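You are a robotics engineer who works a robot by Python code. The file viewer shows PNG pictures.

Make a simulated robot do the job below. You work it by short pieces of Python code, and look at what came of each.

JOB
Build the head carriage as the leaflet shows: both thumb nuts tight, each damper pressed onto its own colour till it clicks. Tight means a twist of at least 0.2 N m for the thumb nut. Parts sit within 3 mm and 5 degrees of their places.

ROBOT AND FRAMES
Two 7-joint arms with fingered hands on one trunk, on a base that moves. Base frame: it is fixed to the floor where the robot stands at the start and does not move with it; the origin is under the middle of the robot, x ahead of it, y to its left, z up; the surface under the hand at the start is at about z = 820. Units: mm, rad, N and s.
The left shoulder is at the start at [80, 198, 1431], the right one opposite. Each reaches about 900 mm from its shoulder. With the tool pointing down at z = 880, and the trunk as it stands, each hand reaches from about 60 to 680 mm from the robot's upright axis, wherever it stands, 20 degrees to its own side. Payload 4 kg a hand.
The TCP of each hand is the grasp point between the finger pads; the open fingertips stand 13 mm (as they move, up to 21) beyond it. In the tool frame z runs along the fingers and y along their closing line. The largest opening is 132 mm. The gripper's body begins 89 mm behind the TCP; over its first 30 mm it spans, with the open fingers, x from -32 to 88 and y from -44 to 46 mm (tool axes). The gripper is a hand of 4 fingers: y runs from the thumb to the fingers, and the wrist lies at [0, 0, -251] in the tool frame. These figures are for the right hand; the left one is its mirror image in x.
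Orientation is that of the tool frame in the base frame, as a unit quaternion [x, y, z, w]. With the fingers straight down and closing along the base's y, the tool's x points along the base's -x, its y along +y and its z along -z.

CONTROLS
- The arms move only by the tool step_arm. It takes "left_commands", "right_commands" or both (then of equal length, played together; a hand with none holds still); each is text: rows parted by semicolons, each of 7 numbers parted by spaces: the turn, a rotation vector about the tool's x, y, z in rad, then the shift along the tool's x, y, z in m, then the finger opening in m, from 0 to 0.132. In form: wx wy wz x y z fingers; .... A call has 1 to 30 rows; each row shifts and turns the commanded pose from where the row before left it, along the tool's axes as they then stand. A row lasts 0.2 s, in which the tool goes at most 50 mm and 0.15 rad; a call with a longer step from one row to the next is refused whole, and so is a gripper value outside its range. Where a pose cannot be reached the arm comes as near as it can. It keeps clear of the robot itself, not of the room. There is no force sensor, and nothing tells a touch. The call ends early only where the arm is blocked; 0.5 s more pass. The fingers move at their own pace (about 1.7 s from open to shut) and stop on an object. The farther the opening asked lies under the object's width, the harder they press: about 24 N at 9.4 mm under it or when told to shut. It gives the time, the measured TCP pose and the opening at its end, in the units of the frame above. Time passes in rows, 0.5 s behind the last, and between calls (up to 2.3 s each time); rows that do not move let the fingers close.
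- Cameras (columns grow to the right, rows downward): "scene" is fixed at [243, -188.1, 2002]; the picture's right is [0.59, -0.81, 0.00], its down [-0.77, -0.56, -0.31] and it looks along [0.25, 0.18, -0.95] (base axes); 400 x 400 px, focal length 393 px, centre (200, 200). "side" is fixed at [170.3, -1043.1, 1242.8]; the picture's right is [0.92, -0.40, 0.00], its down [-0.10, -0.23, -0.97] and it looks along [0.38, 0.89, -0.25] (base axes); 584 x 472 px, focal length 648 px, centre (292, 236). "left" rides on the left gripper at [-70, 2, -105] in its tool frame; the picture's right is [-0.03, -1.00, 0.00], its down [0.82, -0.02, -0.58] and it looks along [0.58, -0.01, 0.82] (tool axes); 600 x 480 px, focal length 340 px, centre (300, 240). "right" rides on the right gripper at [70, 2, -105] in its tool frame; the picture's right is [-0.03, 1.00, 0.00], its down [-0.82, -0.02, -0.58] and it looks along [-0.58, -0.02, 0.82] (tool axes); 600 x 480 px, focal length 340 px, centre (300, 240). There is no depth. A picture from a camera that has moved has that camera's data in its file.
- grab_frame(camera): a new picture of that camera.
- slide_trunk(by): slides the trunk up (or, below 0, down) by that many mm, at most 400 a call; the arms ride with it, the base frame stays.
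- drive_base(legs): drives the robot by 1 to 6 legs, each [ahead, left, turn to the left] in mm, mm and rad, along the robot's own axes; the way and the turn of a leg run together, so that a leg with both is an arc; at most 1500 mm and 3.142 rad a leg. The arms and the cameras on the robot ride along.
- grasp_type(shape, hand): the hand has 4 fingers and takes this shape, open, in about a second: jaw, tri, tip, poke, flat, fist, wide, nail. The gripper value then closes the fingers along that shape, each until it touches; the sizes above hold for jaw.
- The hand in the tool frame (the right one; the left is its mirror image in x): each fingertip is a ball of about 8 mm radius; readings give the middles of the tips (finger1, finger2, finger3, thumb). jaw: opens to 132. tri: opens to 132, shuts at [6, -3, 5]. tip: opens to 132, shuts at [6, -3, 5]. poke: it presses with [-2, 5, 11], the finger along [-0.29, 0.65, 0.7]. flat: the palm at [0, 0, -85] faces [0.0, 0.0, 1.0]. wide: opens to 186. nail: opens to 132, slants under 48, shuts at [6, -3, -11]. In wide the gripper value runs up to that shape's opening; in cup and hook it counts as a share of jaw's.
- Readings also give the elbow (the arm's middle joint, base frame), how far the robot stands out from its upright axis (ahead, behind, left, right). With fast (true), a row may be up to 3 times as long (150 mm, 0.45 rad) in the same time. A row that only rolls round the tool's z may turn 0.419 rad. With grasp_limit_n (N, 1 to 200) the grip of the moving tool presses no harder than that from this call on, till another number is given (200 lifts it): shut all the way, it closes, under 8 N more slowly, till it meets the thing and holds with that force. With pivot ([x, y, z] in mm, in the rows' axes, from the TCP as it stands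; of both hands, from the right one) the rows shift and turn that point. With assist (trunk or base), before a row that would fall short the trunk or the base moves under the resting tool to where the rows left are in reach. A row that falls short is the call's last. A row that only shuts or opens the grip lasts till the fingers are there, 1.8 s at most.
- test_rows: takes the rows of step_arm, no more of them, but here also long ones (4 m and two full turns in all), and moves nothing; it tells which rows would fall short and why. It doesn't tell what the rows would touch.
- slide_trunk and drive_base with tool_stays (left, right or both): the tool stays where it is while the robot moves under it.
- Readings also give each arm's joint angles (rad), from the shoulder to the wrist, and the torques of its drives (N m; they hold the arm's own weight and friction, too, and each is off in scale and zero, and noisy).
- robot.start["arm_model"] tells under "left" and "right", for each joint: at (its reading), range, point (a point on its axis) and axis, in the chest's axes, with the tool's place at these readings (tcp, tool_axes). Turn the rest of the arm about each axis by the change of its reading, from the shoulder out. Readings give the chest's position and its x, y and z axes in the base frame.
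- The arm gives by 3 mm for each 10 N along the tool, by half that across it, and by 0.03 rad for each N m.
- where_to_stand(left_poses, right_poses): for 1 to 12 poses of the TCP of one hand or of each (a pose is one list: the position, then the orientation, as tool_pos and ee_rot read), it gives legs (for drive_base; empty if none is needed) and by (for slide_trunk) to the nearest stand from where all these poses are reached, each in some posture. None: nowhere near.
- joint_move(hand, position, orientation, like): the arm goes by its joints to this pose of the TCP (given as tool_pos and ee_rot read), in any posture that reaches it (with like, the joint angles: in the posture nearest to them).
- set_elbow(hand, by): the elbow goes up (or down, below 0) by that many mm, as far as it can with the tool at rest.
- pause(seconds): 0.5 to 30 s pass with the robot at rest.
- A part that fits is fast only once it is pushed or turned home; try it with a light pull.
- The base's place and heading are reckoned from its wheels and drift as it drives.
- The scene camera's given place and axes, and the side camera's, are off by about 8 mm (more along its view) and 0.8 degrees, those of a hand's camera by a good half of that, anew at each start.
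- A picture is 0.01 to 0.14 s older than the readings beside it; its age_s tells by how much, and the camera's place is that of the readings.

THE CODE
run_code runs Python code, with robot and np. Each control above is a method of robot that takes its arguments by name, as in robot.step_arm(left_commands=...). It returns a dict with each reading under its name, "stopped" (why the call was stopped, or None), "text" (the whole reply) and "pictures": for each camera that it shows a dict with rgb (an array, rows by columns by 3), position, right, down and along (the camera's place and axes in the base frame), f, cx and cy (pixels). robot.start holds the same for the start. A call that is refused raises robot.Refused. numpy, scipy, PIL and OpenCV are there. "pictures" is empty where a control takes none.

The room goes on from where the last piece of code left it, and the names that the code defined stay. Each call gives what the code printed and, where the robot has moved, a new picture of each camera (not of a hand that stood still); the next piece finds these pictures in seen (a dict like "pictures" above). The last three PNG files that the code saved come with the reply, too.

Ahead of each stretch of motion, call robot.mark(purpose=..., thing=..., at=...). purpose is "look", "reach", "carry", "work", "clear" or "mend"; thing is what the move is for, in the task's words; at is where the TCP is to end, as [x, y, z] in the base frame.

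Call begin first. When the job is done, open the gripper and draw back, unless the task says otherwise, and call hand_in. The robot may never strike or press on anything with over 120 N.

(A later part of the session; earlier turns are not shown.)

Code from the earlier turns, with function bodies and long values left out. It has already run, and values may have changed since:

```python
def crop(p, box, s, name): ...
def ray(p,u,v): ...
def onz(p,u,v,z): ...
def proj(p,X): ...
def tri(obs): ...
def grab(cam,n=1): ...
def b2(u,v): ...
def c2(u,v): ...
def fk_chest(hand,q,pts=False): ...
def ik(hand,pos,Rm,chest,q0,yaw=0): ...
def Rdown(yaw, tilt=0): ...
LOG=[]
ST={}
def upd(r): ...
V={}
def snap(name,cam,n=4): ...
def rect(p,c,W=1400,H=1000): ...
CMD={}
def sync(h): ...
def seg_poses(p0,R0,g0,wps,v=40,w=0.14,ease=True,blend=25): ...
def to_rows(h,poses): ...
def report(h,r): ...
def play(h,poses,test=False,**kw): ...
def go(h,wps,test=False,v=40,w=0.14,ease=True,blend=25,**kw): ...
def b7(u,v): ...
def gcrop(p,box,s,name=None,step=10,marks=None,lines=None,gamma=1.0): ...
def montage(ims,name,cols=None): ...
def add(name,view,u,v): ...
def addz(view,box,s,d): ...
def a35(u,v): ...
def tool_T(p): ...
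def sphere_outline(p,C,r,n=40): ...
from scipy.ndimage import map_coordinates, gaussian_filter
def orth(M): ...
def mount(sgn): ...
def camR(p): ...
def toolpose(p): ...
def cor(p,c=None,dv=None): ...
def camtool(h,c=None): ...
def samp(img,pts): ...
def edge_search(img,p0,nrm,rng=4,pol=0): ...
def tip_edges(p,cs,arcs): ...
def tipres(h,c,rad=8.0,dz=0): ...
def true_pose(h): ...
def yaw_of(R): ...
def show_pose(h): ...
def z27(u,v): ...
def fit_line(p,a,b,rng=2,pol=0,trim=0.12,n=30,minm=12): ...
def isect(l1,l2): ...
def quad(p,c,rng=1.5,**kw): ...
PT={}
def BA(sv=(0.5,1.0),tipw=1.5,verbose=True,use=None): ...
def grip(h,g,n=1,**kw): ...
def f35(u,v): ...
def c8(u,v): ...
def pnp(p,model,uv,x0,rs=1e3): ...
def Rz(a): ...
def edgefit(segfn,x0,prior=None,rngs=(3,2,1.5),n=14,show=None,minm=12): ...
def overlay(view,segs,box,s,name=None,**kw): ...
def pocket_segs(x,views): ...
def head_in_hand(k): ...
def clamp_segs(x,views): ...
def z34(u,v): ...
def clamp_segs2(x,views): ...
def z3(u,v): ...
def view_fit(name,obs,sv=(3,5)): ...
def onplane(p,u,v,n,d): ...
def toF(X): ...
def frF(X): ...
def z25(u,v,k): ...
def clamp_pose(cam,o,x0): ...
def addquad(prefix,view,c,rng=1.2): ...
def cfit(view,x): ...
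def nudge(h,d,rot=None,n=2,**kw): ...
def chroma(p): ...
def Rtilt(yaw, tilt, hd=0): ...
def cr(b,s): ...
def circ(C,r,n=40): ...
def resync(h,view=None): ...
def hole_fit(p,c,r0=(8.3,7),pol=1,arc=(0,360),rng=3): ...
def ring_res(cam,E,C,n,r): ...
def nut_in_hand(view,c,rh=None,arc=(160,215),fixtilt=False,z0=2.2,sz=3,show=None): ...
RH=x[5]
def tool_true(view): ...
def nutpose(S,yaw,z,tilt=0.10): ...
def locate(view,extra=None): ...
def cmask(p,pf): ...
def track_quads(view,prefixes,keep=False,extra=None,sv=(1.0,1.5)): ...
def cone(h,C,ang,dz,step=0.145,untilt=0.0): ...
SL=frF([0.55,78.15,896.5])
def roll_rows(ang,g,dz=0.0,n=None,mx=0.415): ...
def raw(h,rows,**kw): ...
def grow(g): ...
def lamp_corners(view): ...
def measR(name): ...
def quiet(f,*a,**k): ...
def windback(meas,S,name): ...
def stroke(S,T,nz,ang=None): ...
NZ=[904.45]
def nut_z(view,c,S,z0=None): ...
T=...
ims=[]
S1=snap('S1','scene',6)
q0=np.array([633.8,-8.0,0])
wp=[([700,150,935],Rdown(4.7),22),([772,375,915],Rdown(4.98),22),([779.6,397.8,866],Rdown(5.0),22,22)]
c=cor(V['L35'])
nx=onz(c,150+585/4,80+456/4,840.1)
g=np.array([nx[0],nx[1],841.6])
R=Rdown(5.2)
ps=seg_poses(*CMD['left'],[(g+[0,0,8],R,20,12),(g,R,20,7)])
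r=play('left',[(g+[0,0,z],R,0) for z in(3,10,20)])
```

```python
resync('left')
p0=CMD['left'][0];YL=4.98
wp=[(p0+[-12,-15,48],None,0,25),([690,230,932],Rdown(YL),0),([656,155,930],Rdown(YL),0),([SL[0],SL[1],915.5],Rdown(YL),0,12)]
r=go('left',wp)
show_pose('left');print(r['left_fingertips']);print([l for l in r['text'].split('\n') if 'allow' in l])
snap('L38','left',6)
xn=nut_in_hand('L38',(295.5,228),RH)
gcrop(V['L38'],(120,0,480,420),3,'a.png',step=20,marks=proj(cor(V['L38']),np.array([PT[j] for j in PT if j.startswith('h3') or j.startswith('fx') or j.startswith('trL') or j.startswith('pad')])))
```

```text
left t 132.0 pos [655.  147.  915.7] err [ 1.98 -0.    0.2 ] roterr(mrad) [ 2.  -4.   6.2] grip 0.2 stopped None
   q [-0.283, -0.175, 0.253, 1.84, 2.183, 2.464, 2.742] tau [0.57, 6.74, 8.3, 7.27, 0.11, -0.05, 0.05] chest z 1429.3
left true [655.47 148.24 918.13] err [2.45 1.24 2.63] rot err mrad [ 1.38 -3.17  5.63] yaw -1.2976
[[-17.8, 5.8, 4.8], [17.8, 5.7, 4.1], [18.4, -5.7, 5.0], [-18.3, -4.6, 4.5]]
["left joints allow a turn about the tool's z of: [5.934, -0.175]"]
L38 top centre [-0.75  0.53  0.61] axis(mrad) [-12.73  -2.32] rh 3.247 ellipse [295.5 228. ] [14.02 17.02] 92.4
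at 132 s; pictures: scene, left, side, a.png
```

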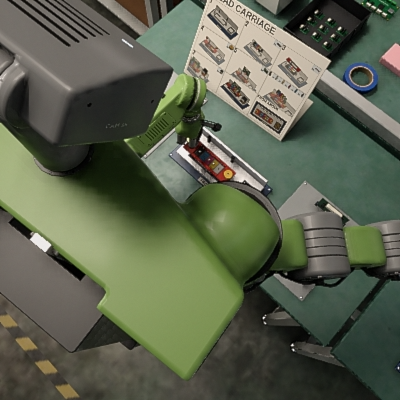

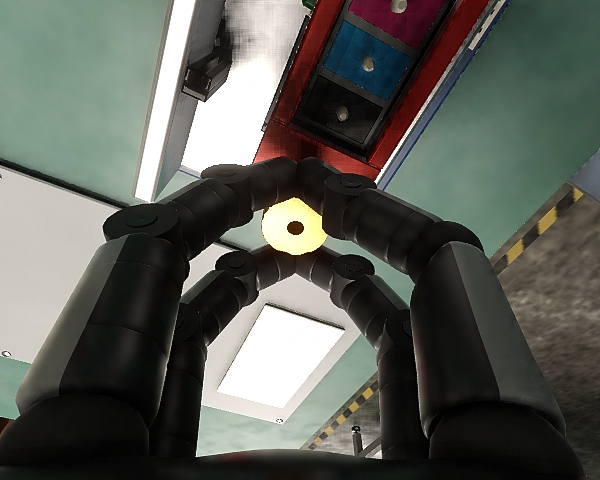

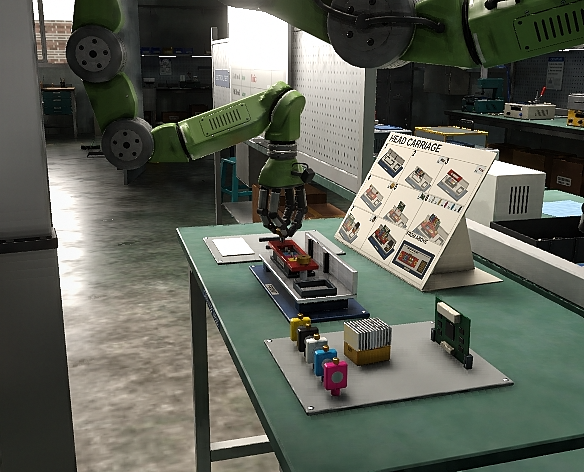

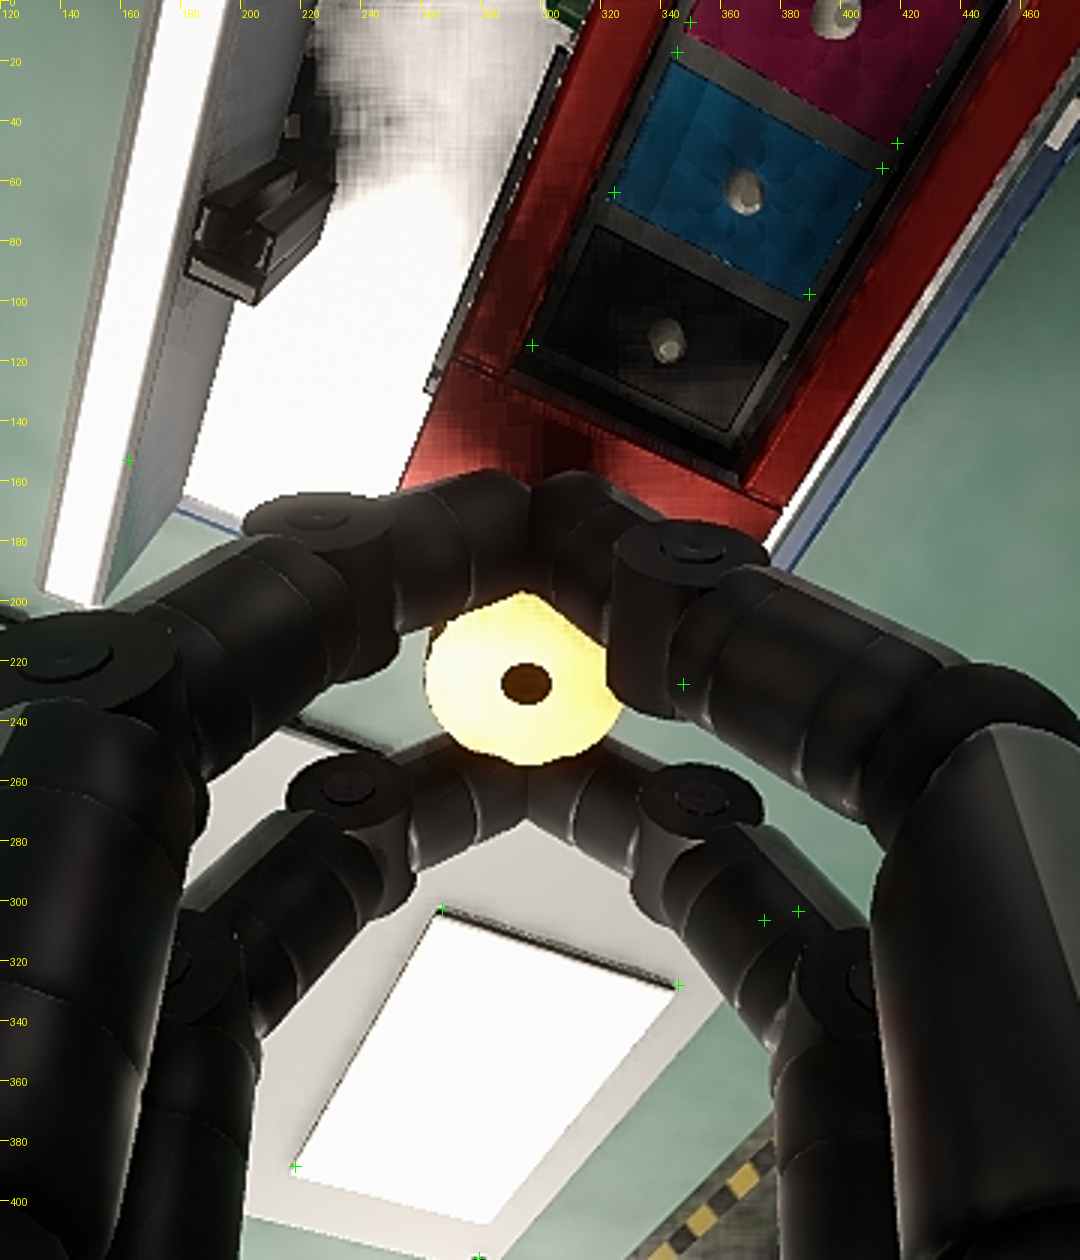

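```python
def pad_corners(view):
    c=cor(V[view]);FLp=PT['padBL']+PT['padFR']-PT['padBR']
    q=proj(c,np.array([PT['padBL'],PT['padBR'],PT['padFR'],FLp]))
    p=dict(V[view]);p['rgb']=np.clip(V[view]['rgb'].astype(float).mean(2,keepdims=True),200,255)
    q=quad(p,q,4,minm=6);q=quad(p,q,1.5,minm=6);return {'padBL':q[0],'padBR':q[1],'padFR':q[2]}
track_quads('L38',['h3_cy'],extra=pad_corners('L38'))
T,R=tool_true('L38');nb2=np.array([-0.2,0.5,15.7]);print(T,T+R@nb2,SL)
gcrop(V['L38'],(200,0,440,420),3,'a.png',step=20,marks=proj(cor(V['L38']),np.array([PT[j] for j in PT if j.startswith('h3') or j.startswith('trL') or j.startswith('pad')])))
resync('left','L38')
robot.mark(purpose='work',thing='second thumb nut',at=[652.9,147,905])
R=Rdown(YL);g=np.array([SL[0],SL[1],897.0])-R@nb2
r=play('left',seg_poses(*CMD['left'],[(g,R,0)],v=3))
show_pose('left');snap('L39','left',5)
track_quads('L39',['h3_cy'],extra=pad_corners('L39'))
T,R=tool_true('L39');print(T,T+R@nb2,SL)
xn=nut_in_hand('L39',(295.5,228),RH)
```

```text
Traceback (most recent call last):
  File "code72", line 7, in <module>
    track_quads('L38',['h3_cy'],extra=pad_corners('L38'))
    ~~~~~~~~~~~^^^^^^^^^^^^^^^^^^^^^^^^^^^^^^^^^^^^^^^^^^
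  File "code58", line 11, in track_quads
    q=quad(pc,c,5);q=quad(pc,q,1.5)
  File "code17", line 14, in quad
    L=[fit_line(p,c[i],c[(i+1)%4],rng,**kw) for i in range(4)]
       ~~~~~~~~^^^^^^^^^^^^^^^^^^^^^^^^^^^^
  File "code17", line 8, in fit_line
    E=np.array(E);s=(E-a)@d;y=(E-a)@nr
                     ~^~
ValueError: operands could not be broadcast together with shapes (0,) (2,)
at 132 s; pictures: none, as the robot has not moved
```

```python
def cmask(p,pf):
    a=gaussian_filter(p['rgb'].astype(float),(0.5,0.5,0));R_,G_,B_=a[...,0],a[...,1],a[...,2]
    m={'cy':B_-R_,'mg':np.minimum(R_-G_,2.5*(B_-G_)),'ye':np.minimum(R_,G_)-B_}[pf[-2:]]
    q=dict(p);q['rgb']=(np.clip(m,5,255)*2.5)[...,None];return q
track_quads('L38',['h3_cy'],extra=pad_corners('L38'))
T,R=tool_true('L38');nb2=np.array([-0.2,0.5,15.7]);print(T,T+R@nb2,SL)
gcrop(V['L38'],(200,0,440,420),3,'a.png',step=20,gamma=0.6,marks=proj(cor(V['L38']),np.array([PT[j] for j in PT if j.startswith('h3') or j.startswith('trL') or j.startswith('pad')])))
```

```text
L38 dv [-0.71 -0.33 -1.49 -3.71  0.1   1.14] res [-0.4  0.1 -0.5 -0.1  0.4  0.1  0.3  0.2  0.1  0.   0.4 -0.3 -0.1 -0.5]
[654.67 147.5  916.39] [655.25 147.4  900.69] [653.02 147.   896.5 ]
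at 132 s; pictures: a.png
```

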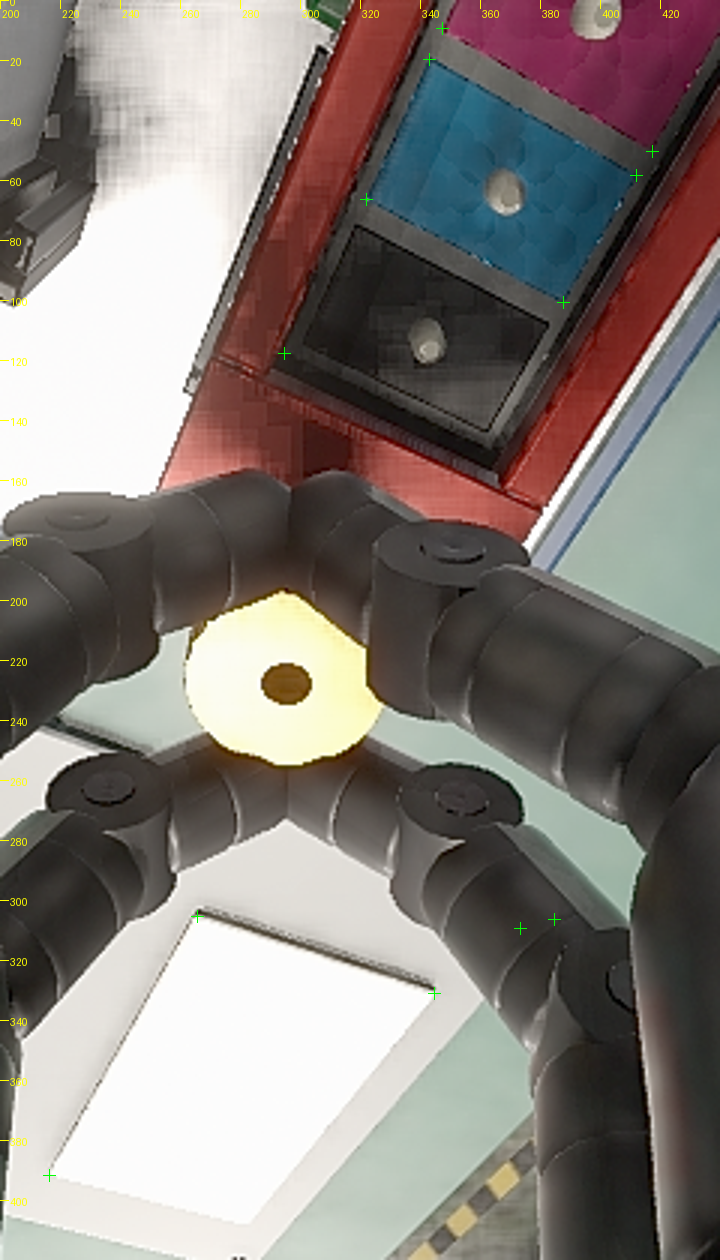

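```python
resync('left','L38')
robot.mark(purpose='work',thing='second thumb nut',at=[652.9,147,905])
R=Rdown(YL);g=np.array([SL[0],SL[1],897.3])-R@nb2
r=play('left',seg_poses(*CMD['left'],[(g,R,0)],v=3))
show_pose('left');snap('L39','left',5)
track_quads('L39',['h3_cy'],extra=pad_corners('L39'))
T,R_=tool_true('L39');b=T+R_@nb2;print(T,b,SL)
e=SL-b;e[2]=0
if np.linalg.norm(e)<1.3:
    p,R,_=CMD['left'];dz=T[2]-905.8
    r=play('left',[(p+e-[0,0,dz*t],R,0) for t in(0.1,0.35,0.65,0.9,1)])
    show_pose('left');snap('L40','left',5)
    track_quads('L40',['h3_cy'],extra=pad_corners('L40'))
    T,R_=tool_true('L40');xn=nut_in_hand('L40',(295.5,228),RH);print(T,T+R_@xn[:3],CMD['left'][0])
    gcrop(V['L40'],(230,160,370,300),5.5,'a.png',gamma=0.8)
```

```text
left t 132.9 pos [653.7 145.6 913.4] err [ 1.22 -1.46  0.4 ] roterr(mrad) [ 3.2 -2.4 -3.8] grip 0.2 stopped None
   q [-0.288, -0.178, 0.243, 1.843, 2.197, 2.445, 2.752] tau [0.24, 6.88, 8.08, 7.13, 0.1, -0.05, 0.1] chest z 1429.3
left true [652.39 146.55 912.61] err [-0.09 -0.51 -0.39] rot err mrad [ 2.65 -3.51 -3.16] yaw -1.3063
L39 dv [-0.51  0.19 -0.1  -2.39  0.06 -0.33] res [-0.6 -0.1 -0.3 -0.2  0.9  0.2  0.3  0.6 -0.1 -0.1  0.4 -0.4 -0.2 -0.2]
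[651.89 146.5  912.35] [652.48 146.44 896.65] [653.02 147.   896.5 ]
left t 134.5 pos [653.9 147.5 906. ] err [ 0.88 -0.12 -0.45] roterr(mrad) [ 2.  -4.  -3.8] grip 0.2 stopped None
   q [-0.283, -0.171, 0.225, 1.834, 2.224, 2.409, 2.775] tau [0.35, 6.35, 7.83, 6.94, -0.19, 0.09, 0.05] chest z 1429.3
left true [653.69 147.14 906.52] err [ 0.67 -0.48  0.07] rot err mrad [ 1.14 -3.01 -5.36] yaw -1.3085
L40 dv [-0.23  0.7  -0.25 -2.39  0.15  1.66] res [-0.7  0.3 -0.6 -0.4  0.7  0.2  0.2  0.3 -0.   0.   0.5 -0.5  0.2 -0.4]
L40 top centre [-0.84 -0.63  0.41] axis(mrad) [-7.17 -9.23] rh 3.248 ellipse [298.6 228.2] [14.1  17.07] 91.1
[653.33 147.56 906.11] [652.94 146.58 905.7 ] [653.02 147.62 906.45]
at 135 s; pictures: scene, left, side, a.png
```

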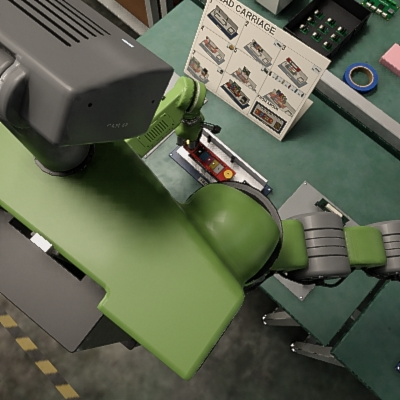

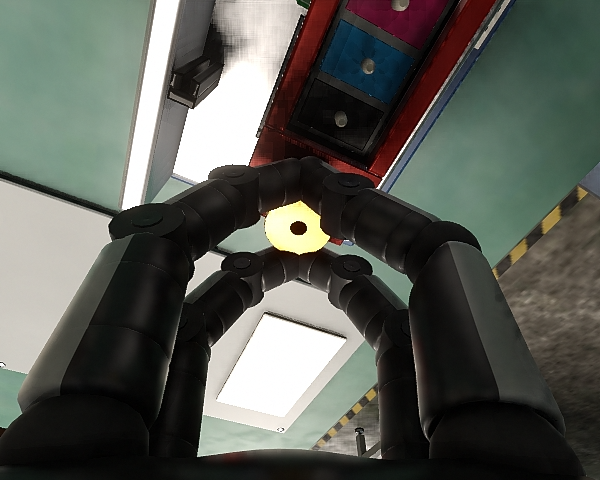

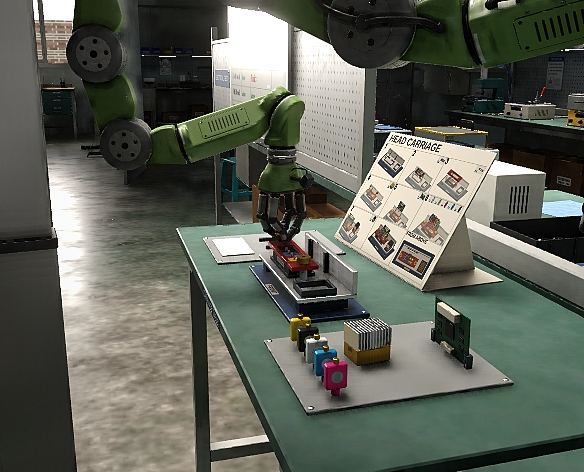

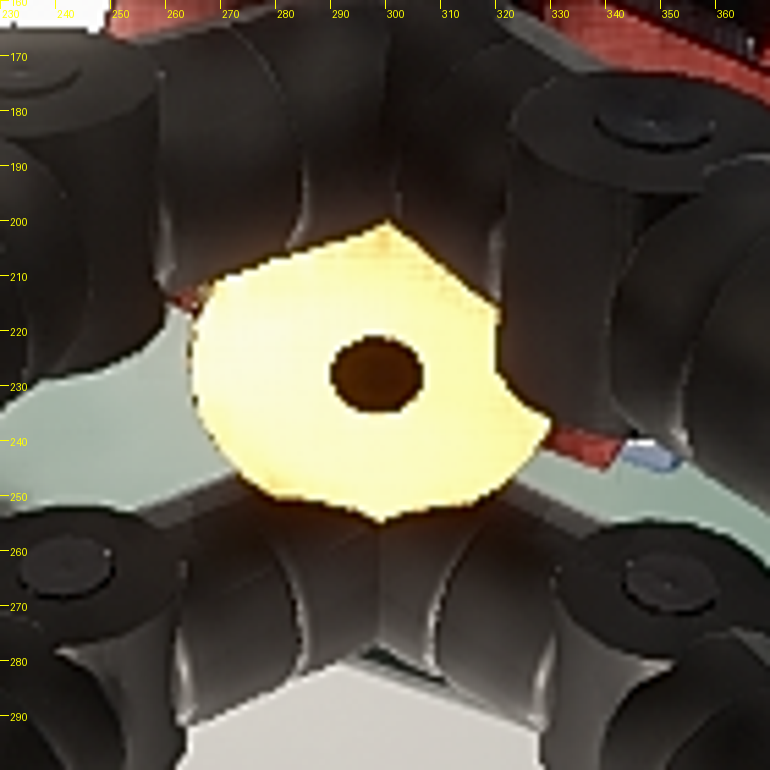

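```python
p,R,_=CMD['left']
r=raw('left',to_rows('left',[(p+[-0.2,-0.5,-1.2],R,0)])+roll_rows(5.72,0,dz=0.8),grasp_limit_n=200)
print(r['left_fingertips'])
snap('L41','left',3);T1,_=toolpose(V['L41'])
p,R,_=CMD['left']
r=play('left',[(p+[0,0,z],R,0) for z in(2,4.0)])
snap('L42','left',3);T2,_=toolpose(V['L42']);print(T1,T2)
for k in('L41','L42'): nut_in_hand(k,(298,229),RH)
montage([gcrop(V[k],(200,0,440,300),3.2,gamma=0.8,step=20) for k in('L41','L42')],'a.png')
```

```text
left t 138.0 pos [654.8 146.2 905.6] err [ 1.98 -0.92  1.15] roterr(mrad) [ 1.1 -2.6 -9.2] grip 0.2 stopped None
   q [-0.284, -0.518, 0.887, 1.375, 2.386, 2.166, -2.787] tau [-0.67, 4.9, 9.08, 5.59, 0.78, 0.55, 0.04] chest z 1429.4
[[-17.6, 2.7, 3.1], [17.1, 1.2, 3.5], [17.2, -2.8, 3.3], [-19.2, -3.2, 4.0]]
left t 138.6 pos [654.1 147.4 906.7] err [ 1.28  0.28 -1.75] roterr(mrad) [ 0.  -0.  -7.3] grip 0.2 stopped None
   q [-0.284, -0.524, 0.894, 1.379, 2.382, 2.175, -2.794] tau [-0.04, 5.08, 10.16, 7.42, 0.25, 0.71, 0.05] chest z 1428.4
[652.35 147.69 904.69] [652.2  147.94 906.05]
L41 top centre [-0.4  -0.01 -0.22] axis(mrad) [ 10.01 -22.63] rh 3.261 ellipse [296.9 230. ] [14.29 17.38] 91.2
L42 top centre [-0.51 -0.08  1.68] axis(mrad) [ 20.7  -46.56] rh 3.259 ellipse [297.1 227.1] [14.33 17.1 ] 91.4
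at 139 s; pictures: scene, left, side, a.png
```

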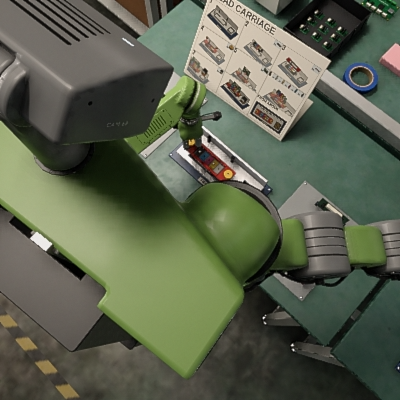

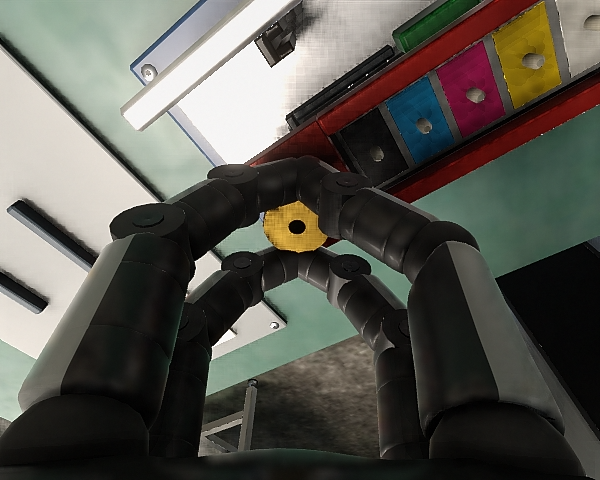

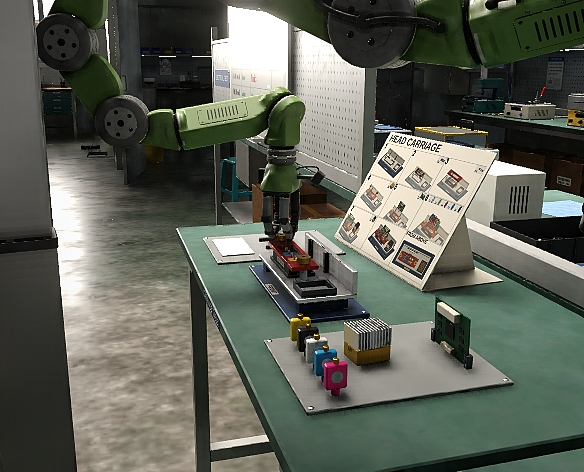

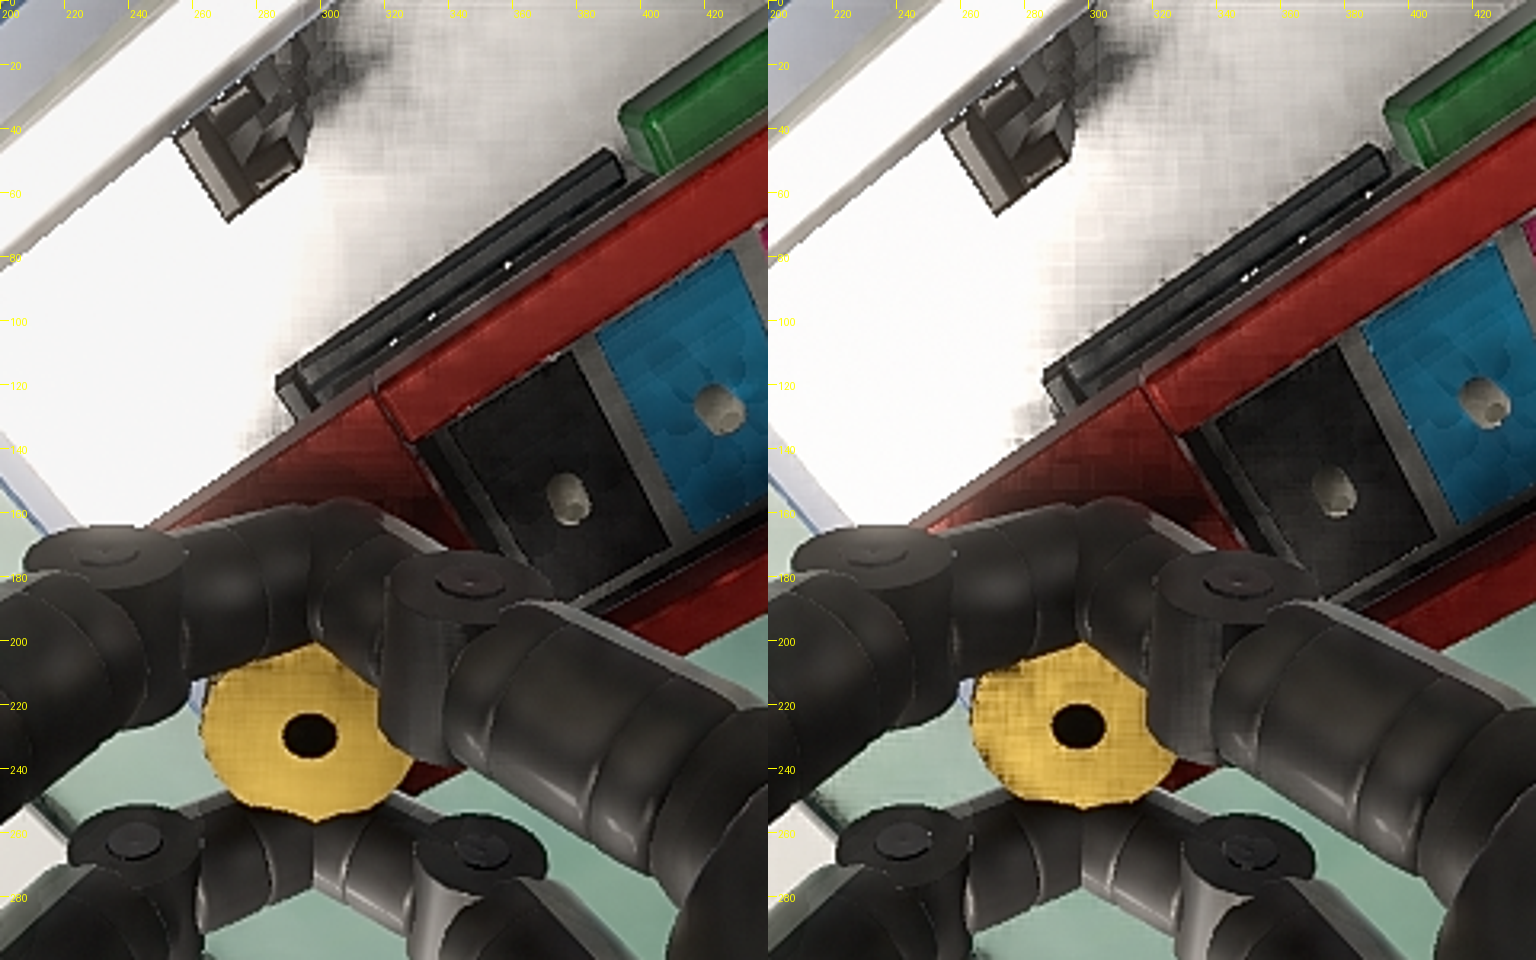

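```python
def measL(name):
    snap(name,'left',4)
    track_quads(name,['h3_cy'],extra=pad_corners(name))
    return tool_true(name)
def stroke(S,T,nz,ang=5.78,dz=0.8):
    zt=nz+2.3
    d=np.array([S[0],S[1],zt])-T;assert np.abs(d).max()<4,d
    d[:2]*=0.6
    p,Rc,_=CMD['left']
    r=quiet(raw,'left',to_rows('left',[(p+d,Rc,8)])+grow(0)+roll_rows(ang,0,dz=dz))
    if r['stopped']: print(r['text']);raise RuntimeError('stopped')
    print('  turn: t',r['clock'],'pos',r['left_tool_pos'],'q7',r['left_joint angles'][6],'tau',r['left_joint torques'],[t[1] for t in r['left_fingertips']])
def windback(meas,S,name,dz=0.0):
    r=quiet(raw,'left',grow(18)+roll_rows(-5.78,18,dz=dz))
    if r['stopped']: print(r['text']);raise RuntimeError('stopped')
    T,R=quiet(meas,name)
    nz=nut_z(name,None,S);NZ[0]=nz
    print('  back: tool',T,'cmd',CMD['left'][0],'q7',r['left_joint angles'][6],'tau',r['left_joint torques'])
    return T,nz
NZ=[905.0]
T,nz=windback(measL,SL,'NL0',dz=1.2)
stroke(SL,T,nz)
T,nz=windback(measL,SL,'NL1')
montage([gcrop(V[k],(220,100,400,300),4.3,gamma=0.8,step=20,lines=[proj(cor(V[k]),circ([SL[0],SL[1],z],13))]) for k,z in(('NL0',nz+0.9),('NL1',nz))],'a.png')
```

```text
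NL0 nut top z 904.36 31 yaw -1.242
  back: tool [652.11 147.37 906.  ] cmd [652.82 147.12 907.25] q7 2.831 tau [0.08, 7.61, 7.76, 6.65, -0.01, 0.03, 0.07]
  turn: t 146.9 pos [653.6, 147.5, 905.3] q7 -2.801 tau [-1.28, 6.11, 10.38, 6.87, 0.63, 0.37, 0.03] [3.1, 2.3, -3.9, -2.9]
NL1 nut top z 903.50 31 yaw -1.240
  back: tool [653.21 146.72 905.12] cmd [653.36 146.91 907.11] q7 2.826 tau [-0.55, 7.03, 8.01, 6.53, 0.05, -0.03, 0.1]
at 151 s; pictures: scene, left, side, a.png
```

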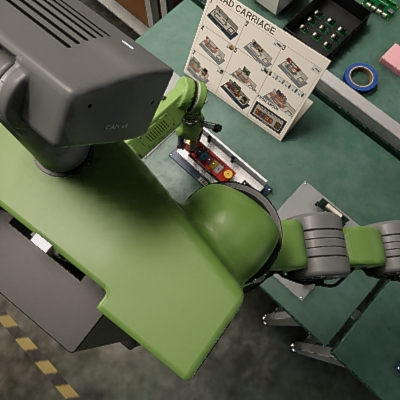

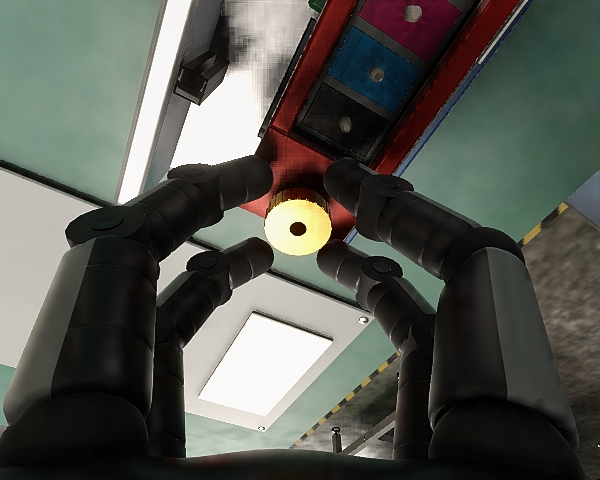

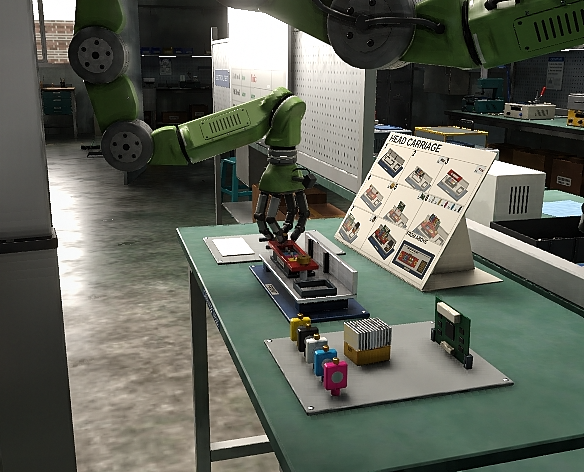

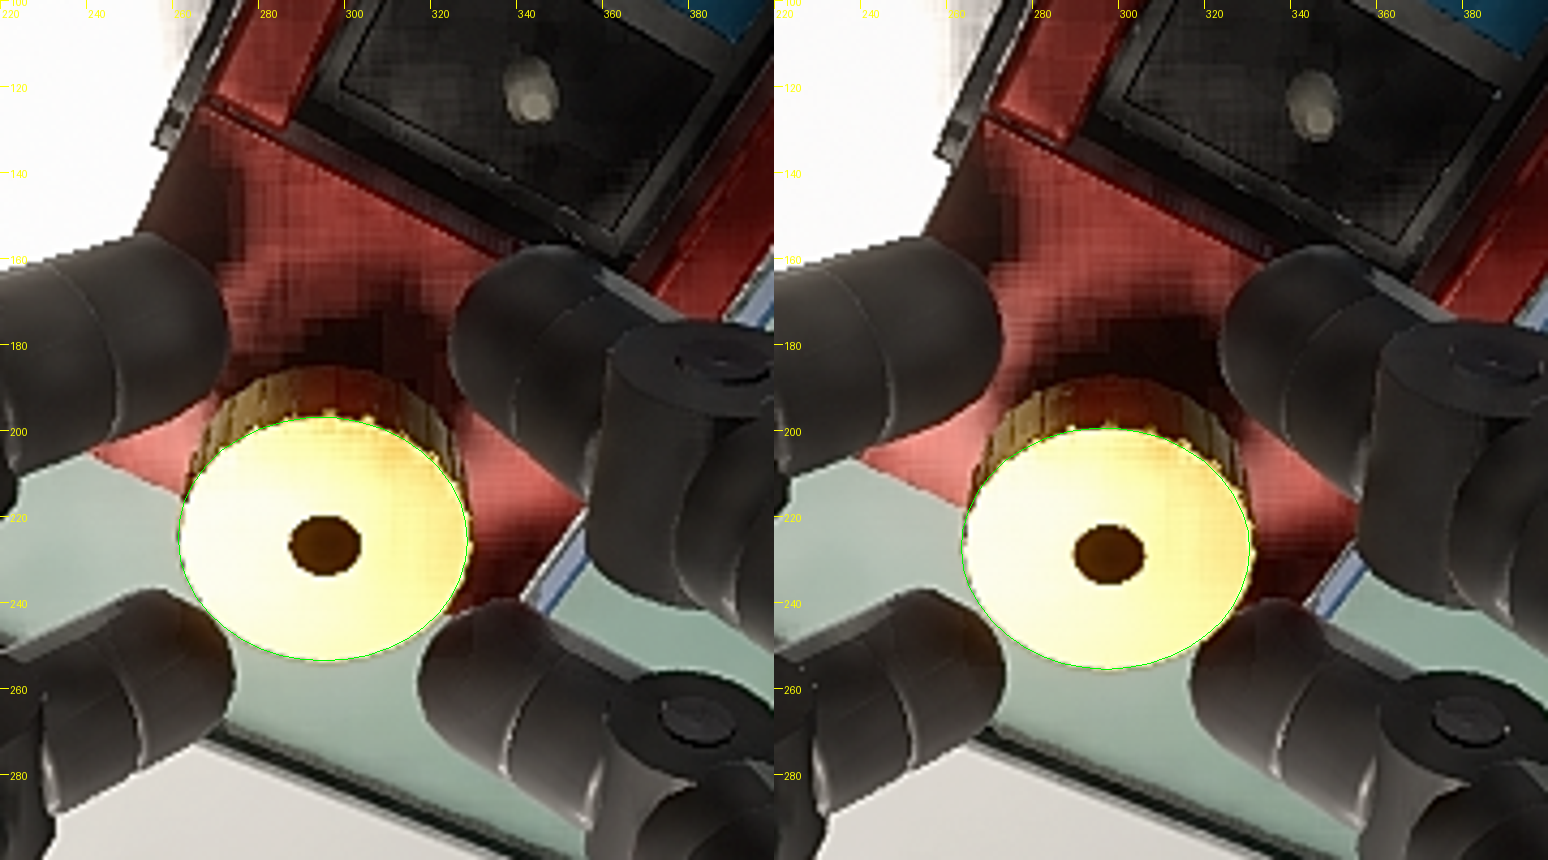

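```python
i=2
while i<6:
    z0=nz;stroke(SL,T,nz);T,nz=windback(measL,SL,'NL%d'%i);i+=1
    if z0-nz<0.55 or nz<901.0: break
k='NL%d'%(i-1)
gcrop(V[k],(220,100,400,300),5,'a.png',gamma=0.8,step=20,lines=[proj(cor(V[k]),circ([SL[0],SL[1],nz],13))])
gcrop(snap('D4','side',8),(255,220,335,290),13,'b.png',gamma=0.8)
```

```text
turn: t 155.2 pos [654.0, 146.2, 904.8] q7 -2.791 tau [-0.01, 6.63, 9.82, 7.15, 0.35, -0.08, -0.01] [3.3, 3.2, -4.0, -3.4]
NL2 nut top z 902.63 31 yaw -1.243
  back: tool [652.9  146.47 903.8 ] cmd [653.24 147.08 906.99] q7 2.836 tau [0.0, 6.94, 8.23, 6.95, 0.11, -0.05, 0.06]
  turn: t 163.6 pos [654.6, 146.7, 905.8] q7 -2.789 tau [-0.49, 6.62, 10.12, 7.0, 0.35, 0.27, -0.02] [4.9, 2.6, -5.5, -0.5]
NL3 nut top z 901.83 31 yaw -1.242
  back: tool [651.86 147.32 903.5 ] cmd [653.31 147.4  907.33] q7 2.838 tau [-0.19, 6.97, 8.3, 6.92, 0.01, 0.0, 0.02]
  turn: t 172.3 pos [654.3, 146.3, 903.8] q7 -2.786 tau [-0.16, 7.4, 11.22, 7.5, 0.19, -0.06, 0.02] [5.1, 1.3, -4.4, -0.1]
NL4 nut top z 901.78 31 yaw -1.243
  back: tool [653.89 146.79 903.41] cmd [654.   147.21 907.16] q7 2.838 tau [0.12, 6.73, 8.22, 7.17, 0.11, -0.09, 0.04]
at 176 s; pictures: scene, side, a.png, b.png
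```

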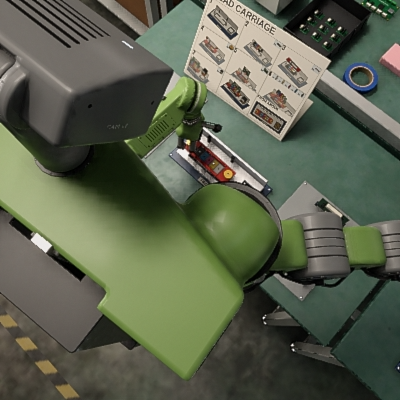

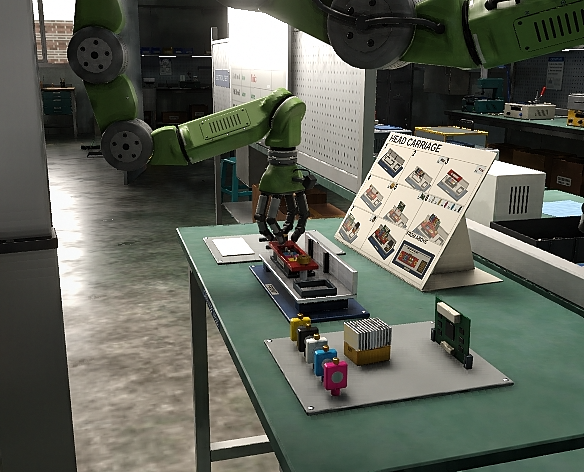

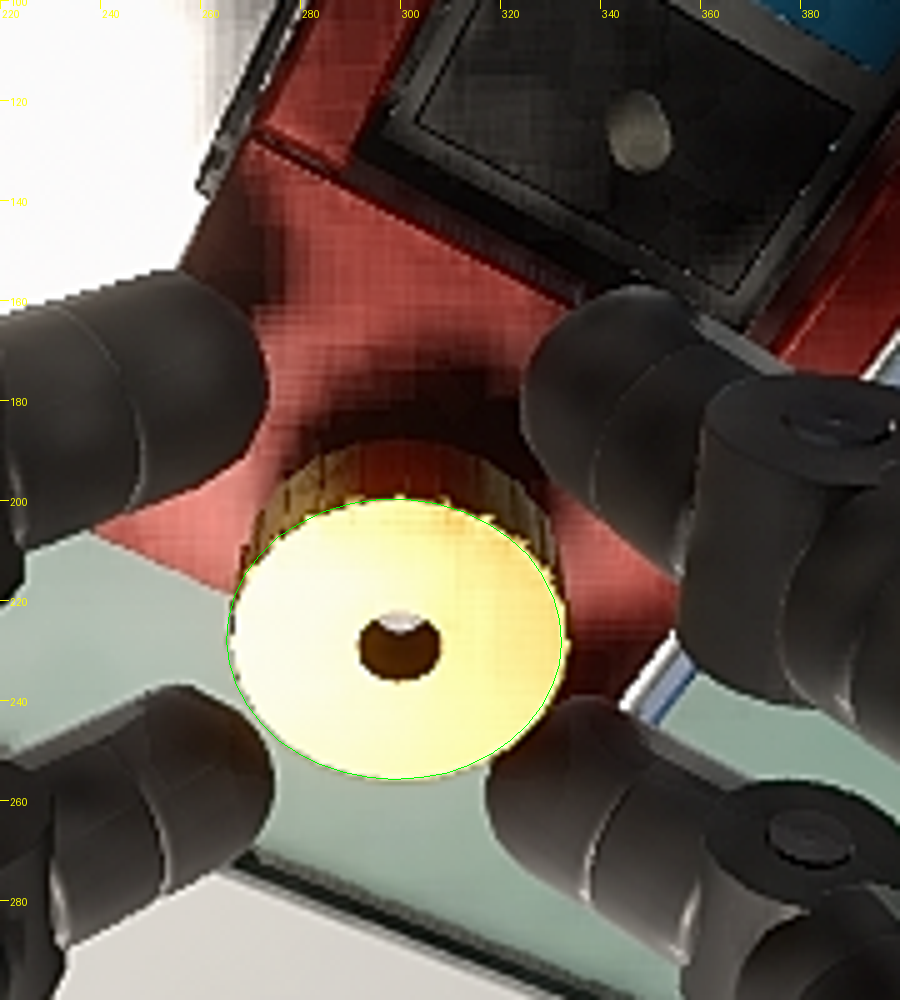

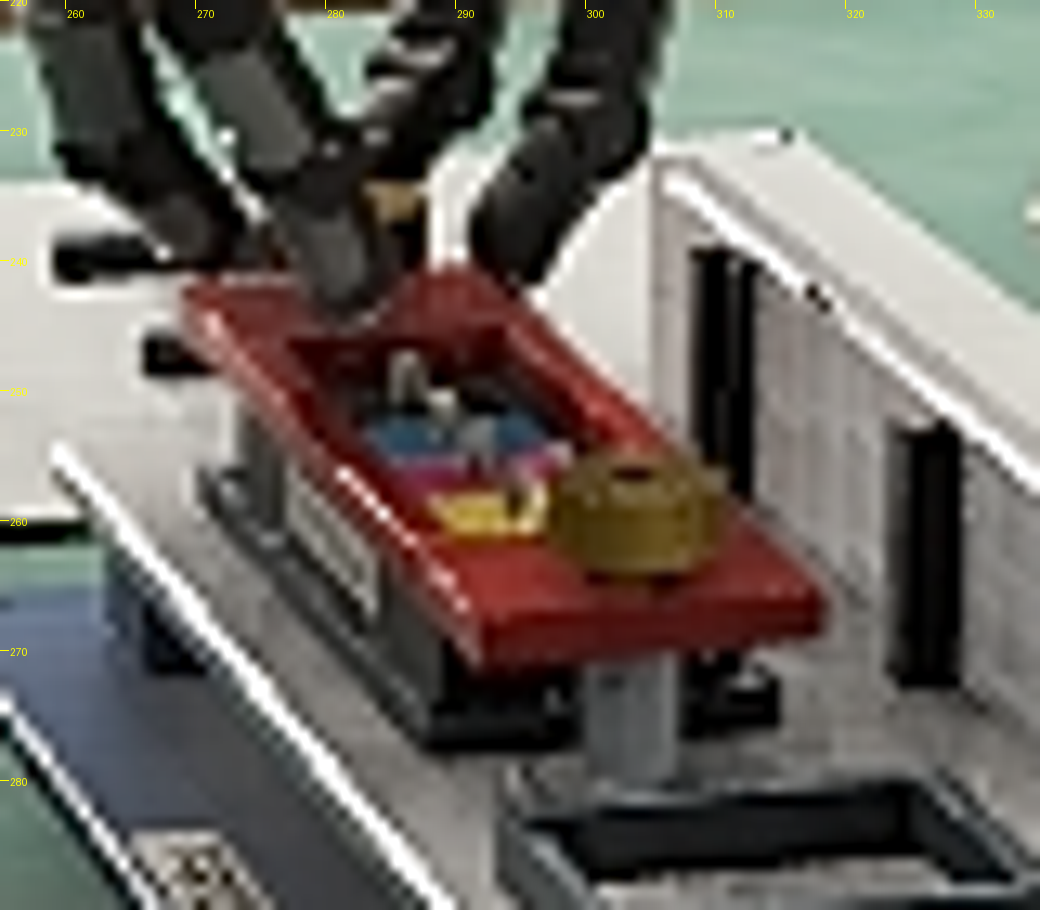

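```python
a=[z34(*q) for q in[(483,579),(606,583),(731,586),(855,590),(980,594)]];b=[z3(*q) for q in[(581,375),(578,547),(576,691),(574,810),(571,912)]]
SP=[]
for u,w in zip(a,b):
    X,res=tri([(cor(V['L9']),*u),(cor(V['L19']),*w)]);print(toF(X),res);SP.append(X)
for k in('NL4','NR2','L42'):
    print(k,proj(cor(V[k]),np.array(SP)).round(1).tolist())
montage([gcrop(V['NL4'],(320,0,440,150),6,gamma=0.6,marks=proj(cor(V['NL4']),np.array(SP))),gcrop(V['NR2'],(260,250,340,400),6,gamma=0.8,marks=proj(cor(V['NR2']),np.array(SP)))],'a.png')
```

```text
[  0.28  39.38 887.35] [array([-0.1, -0.1]), array([-0.2,  0.2])]
[  0.27  19.85 887.6 ] [array([-0., -0.]), array([-0.,  0.])]
[  0.35   0.01 887.69] [array([0.1, 0.1]), array([ 0.2, -0.1])]
[  0.31 -19.65 887.7 ] [array([0.1, 0.1]), array([ 0.1, -0.1])]
[  0.12 -39.59 887.53] [array([0.1, 0.2]), array([ 0.2, -0.2])]
NL4 [[349.0, 129.6], [380.4, 78.1], [418.3, 15.1], [464.4, -60.6], [522.5, -155.5]]
NR2 [[300.5, 373.9], [300.5, 354.6], [300.3, 332.3], [300.4, 307.2], [300.7, 278.1]]
L42 [[380.5, 156.0], [428.3, 128.0], [482.1, 96.1], [541.6, 61.2], [608.9, 21.8]]
at 176 s; pictures: a.png
```

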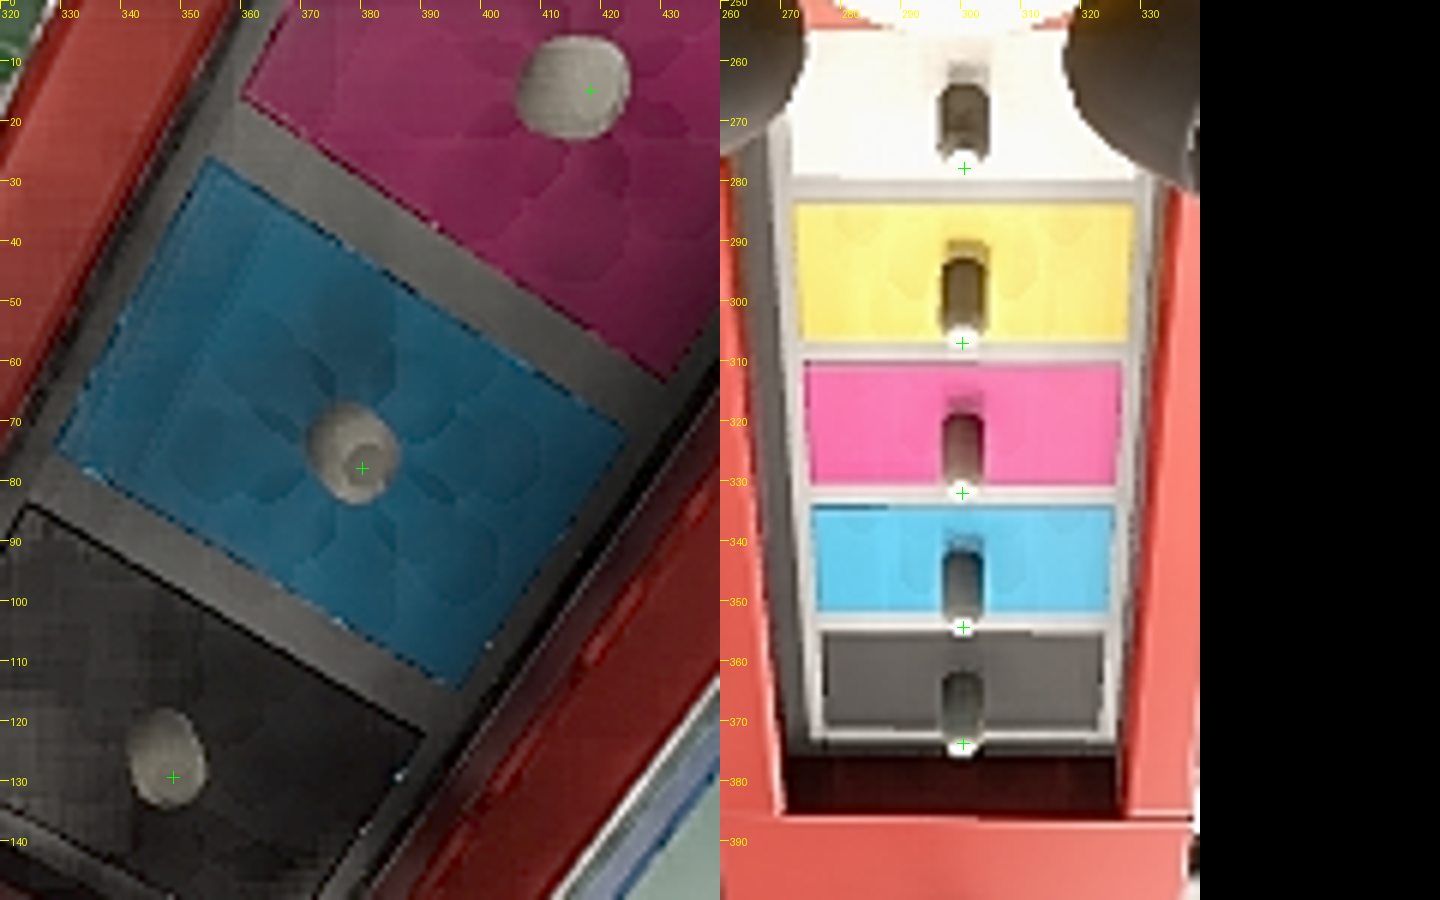

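```python
T,R=tool_true('NL4');p,Rc,_=CMD['left']
off=np.array([-18.2,0,0])
g=np.array([SL[0],SL[1],903.9])-R@off;d=g-T;print(d)
rows=grow(34)+to_rows('left',[(p+d*t,Rc,34) for t in(0.3,0.75,1,1)])+grow(0)
r=raw('left',rows);print(r['left_fingertips'])
snap('P0','left',4)
T,R=toolpose(V['P0']);print(T+R@off,SL)
gcrop(V['P0'],(170,60,430,320),4,'a.png',gamma=0.7,step=20)
```

```text
[-6.73 17.44  0.52]
left t 179.1 pos [649.  162.7 904.3] err [ 1.73 -1.95 -3.38] roterr(mrad) [ 2.8  0.5 -3.9] grip 15.8 stopped None
   q [-0.239, -0.197, 0.222, 1.861, 2.222, 2.412, 2.787] tau [0.01, 6.84, 7.88, 6.83, 0.01, 0.11, 0.05] chest z 1428.4
[[-17.7, 20.3, 6.0], [18.2, 11.9, 4.7], [17.8, -10.1, 7.0], [-17.7, -19.5, 5.0]]
[651.74 146.23 906.01] [653.02 147.   896.5 ]
at 179 s; pictures: scene, left, side, a.png
```

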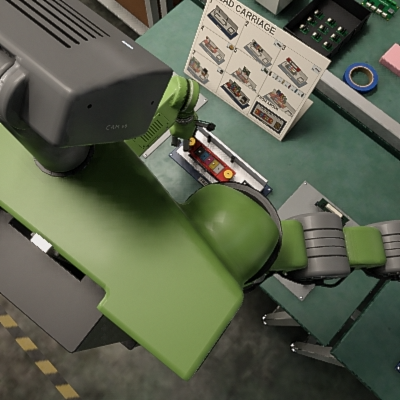

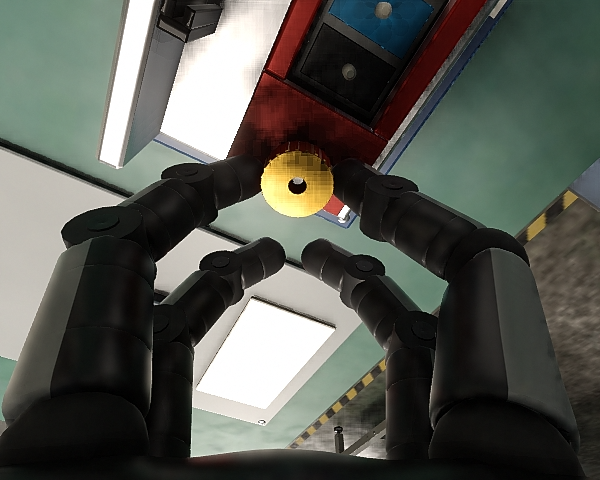

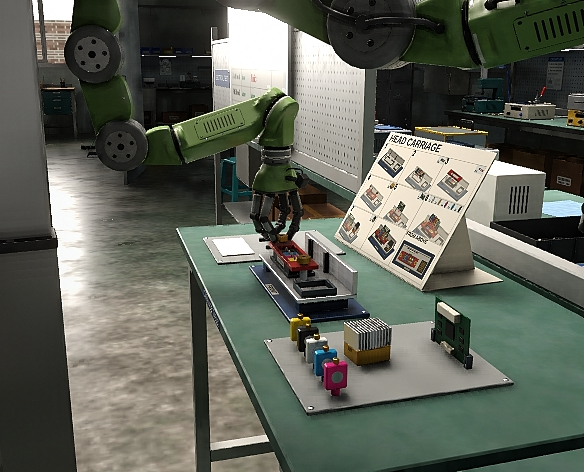

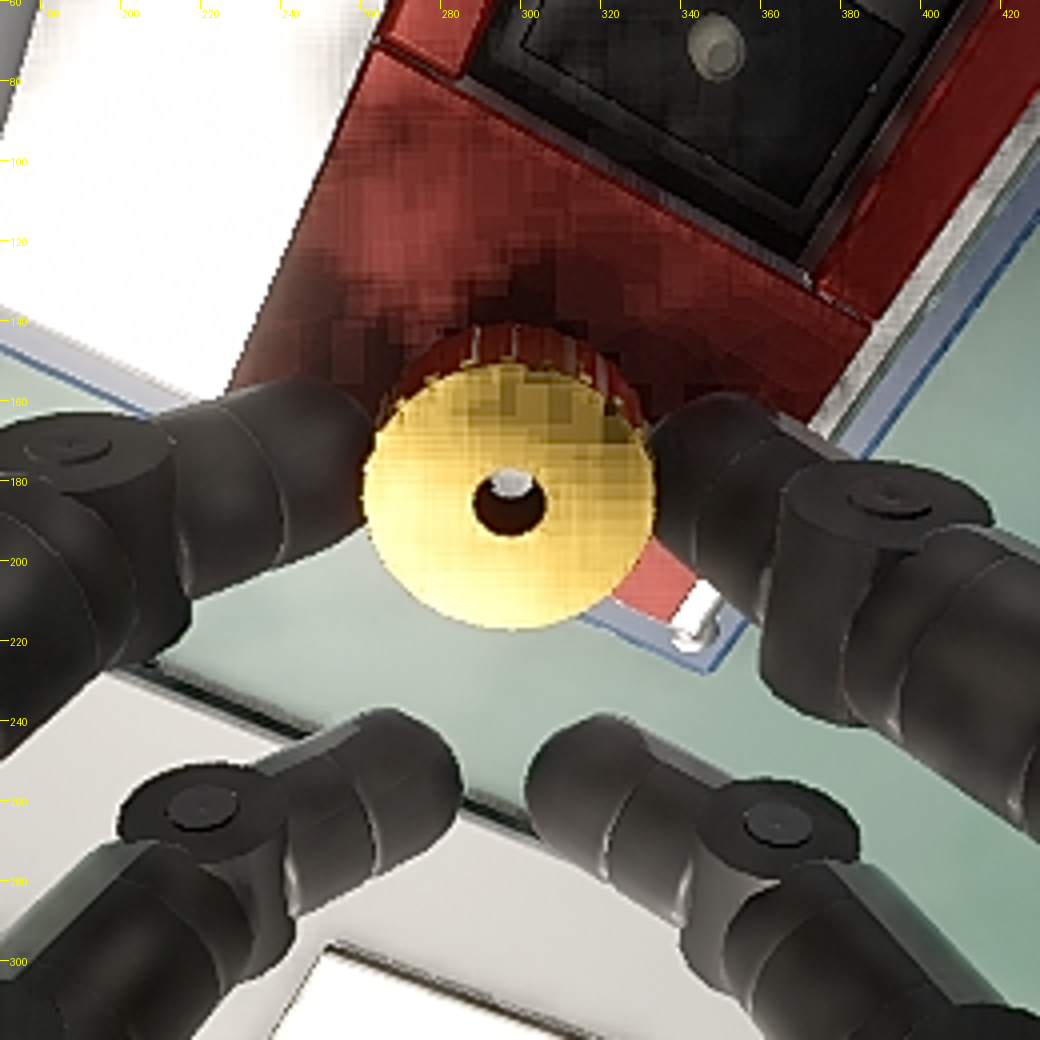

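```python
def tq(n=0):
    return ST['left_joint torques']
p,Rc,_=CMD['left'];C=p+Rc@off
r=play('left',cone('left',C,-1.3,-0.2));print(r['left_fingertips'])
snap('P1','left',4)
gcrop(V['P1'],(170,60,430,320),4,'a.png',gamma=0.7,step=20)
```

```text
left t 181.6 pos [668.9 157.6 904.1] err [ 0.74 -0.07 -3.38] roterr(mrad) [ 2.5 -1.3  0.7] grip 13.7 stopped None
   q [-0.243, -0.199, 0.344, 1.719, 2.253, 2.367, 1.527] tau [0.14, 8.53, 9.16, 7.33, 0.01, -0.1, 0.01] chest z 1428.4
[[-17.7, 17.6, 5.1], [18.5, 5.0, 3.5], [17.7, -4.4, 4.3], [-18.6, -17.3, 4.2]]
at 182 s; pictures: scene, left, side, a.png
```

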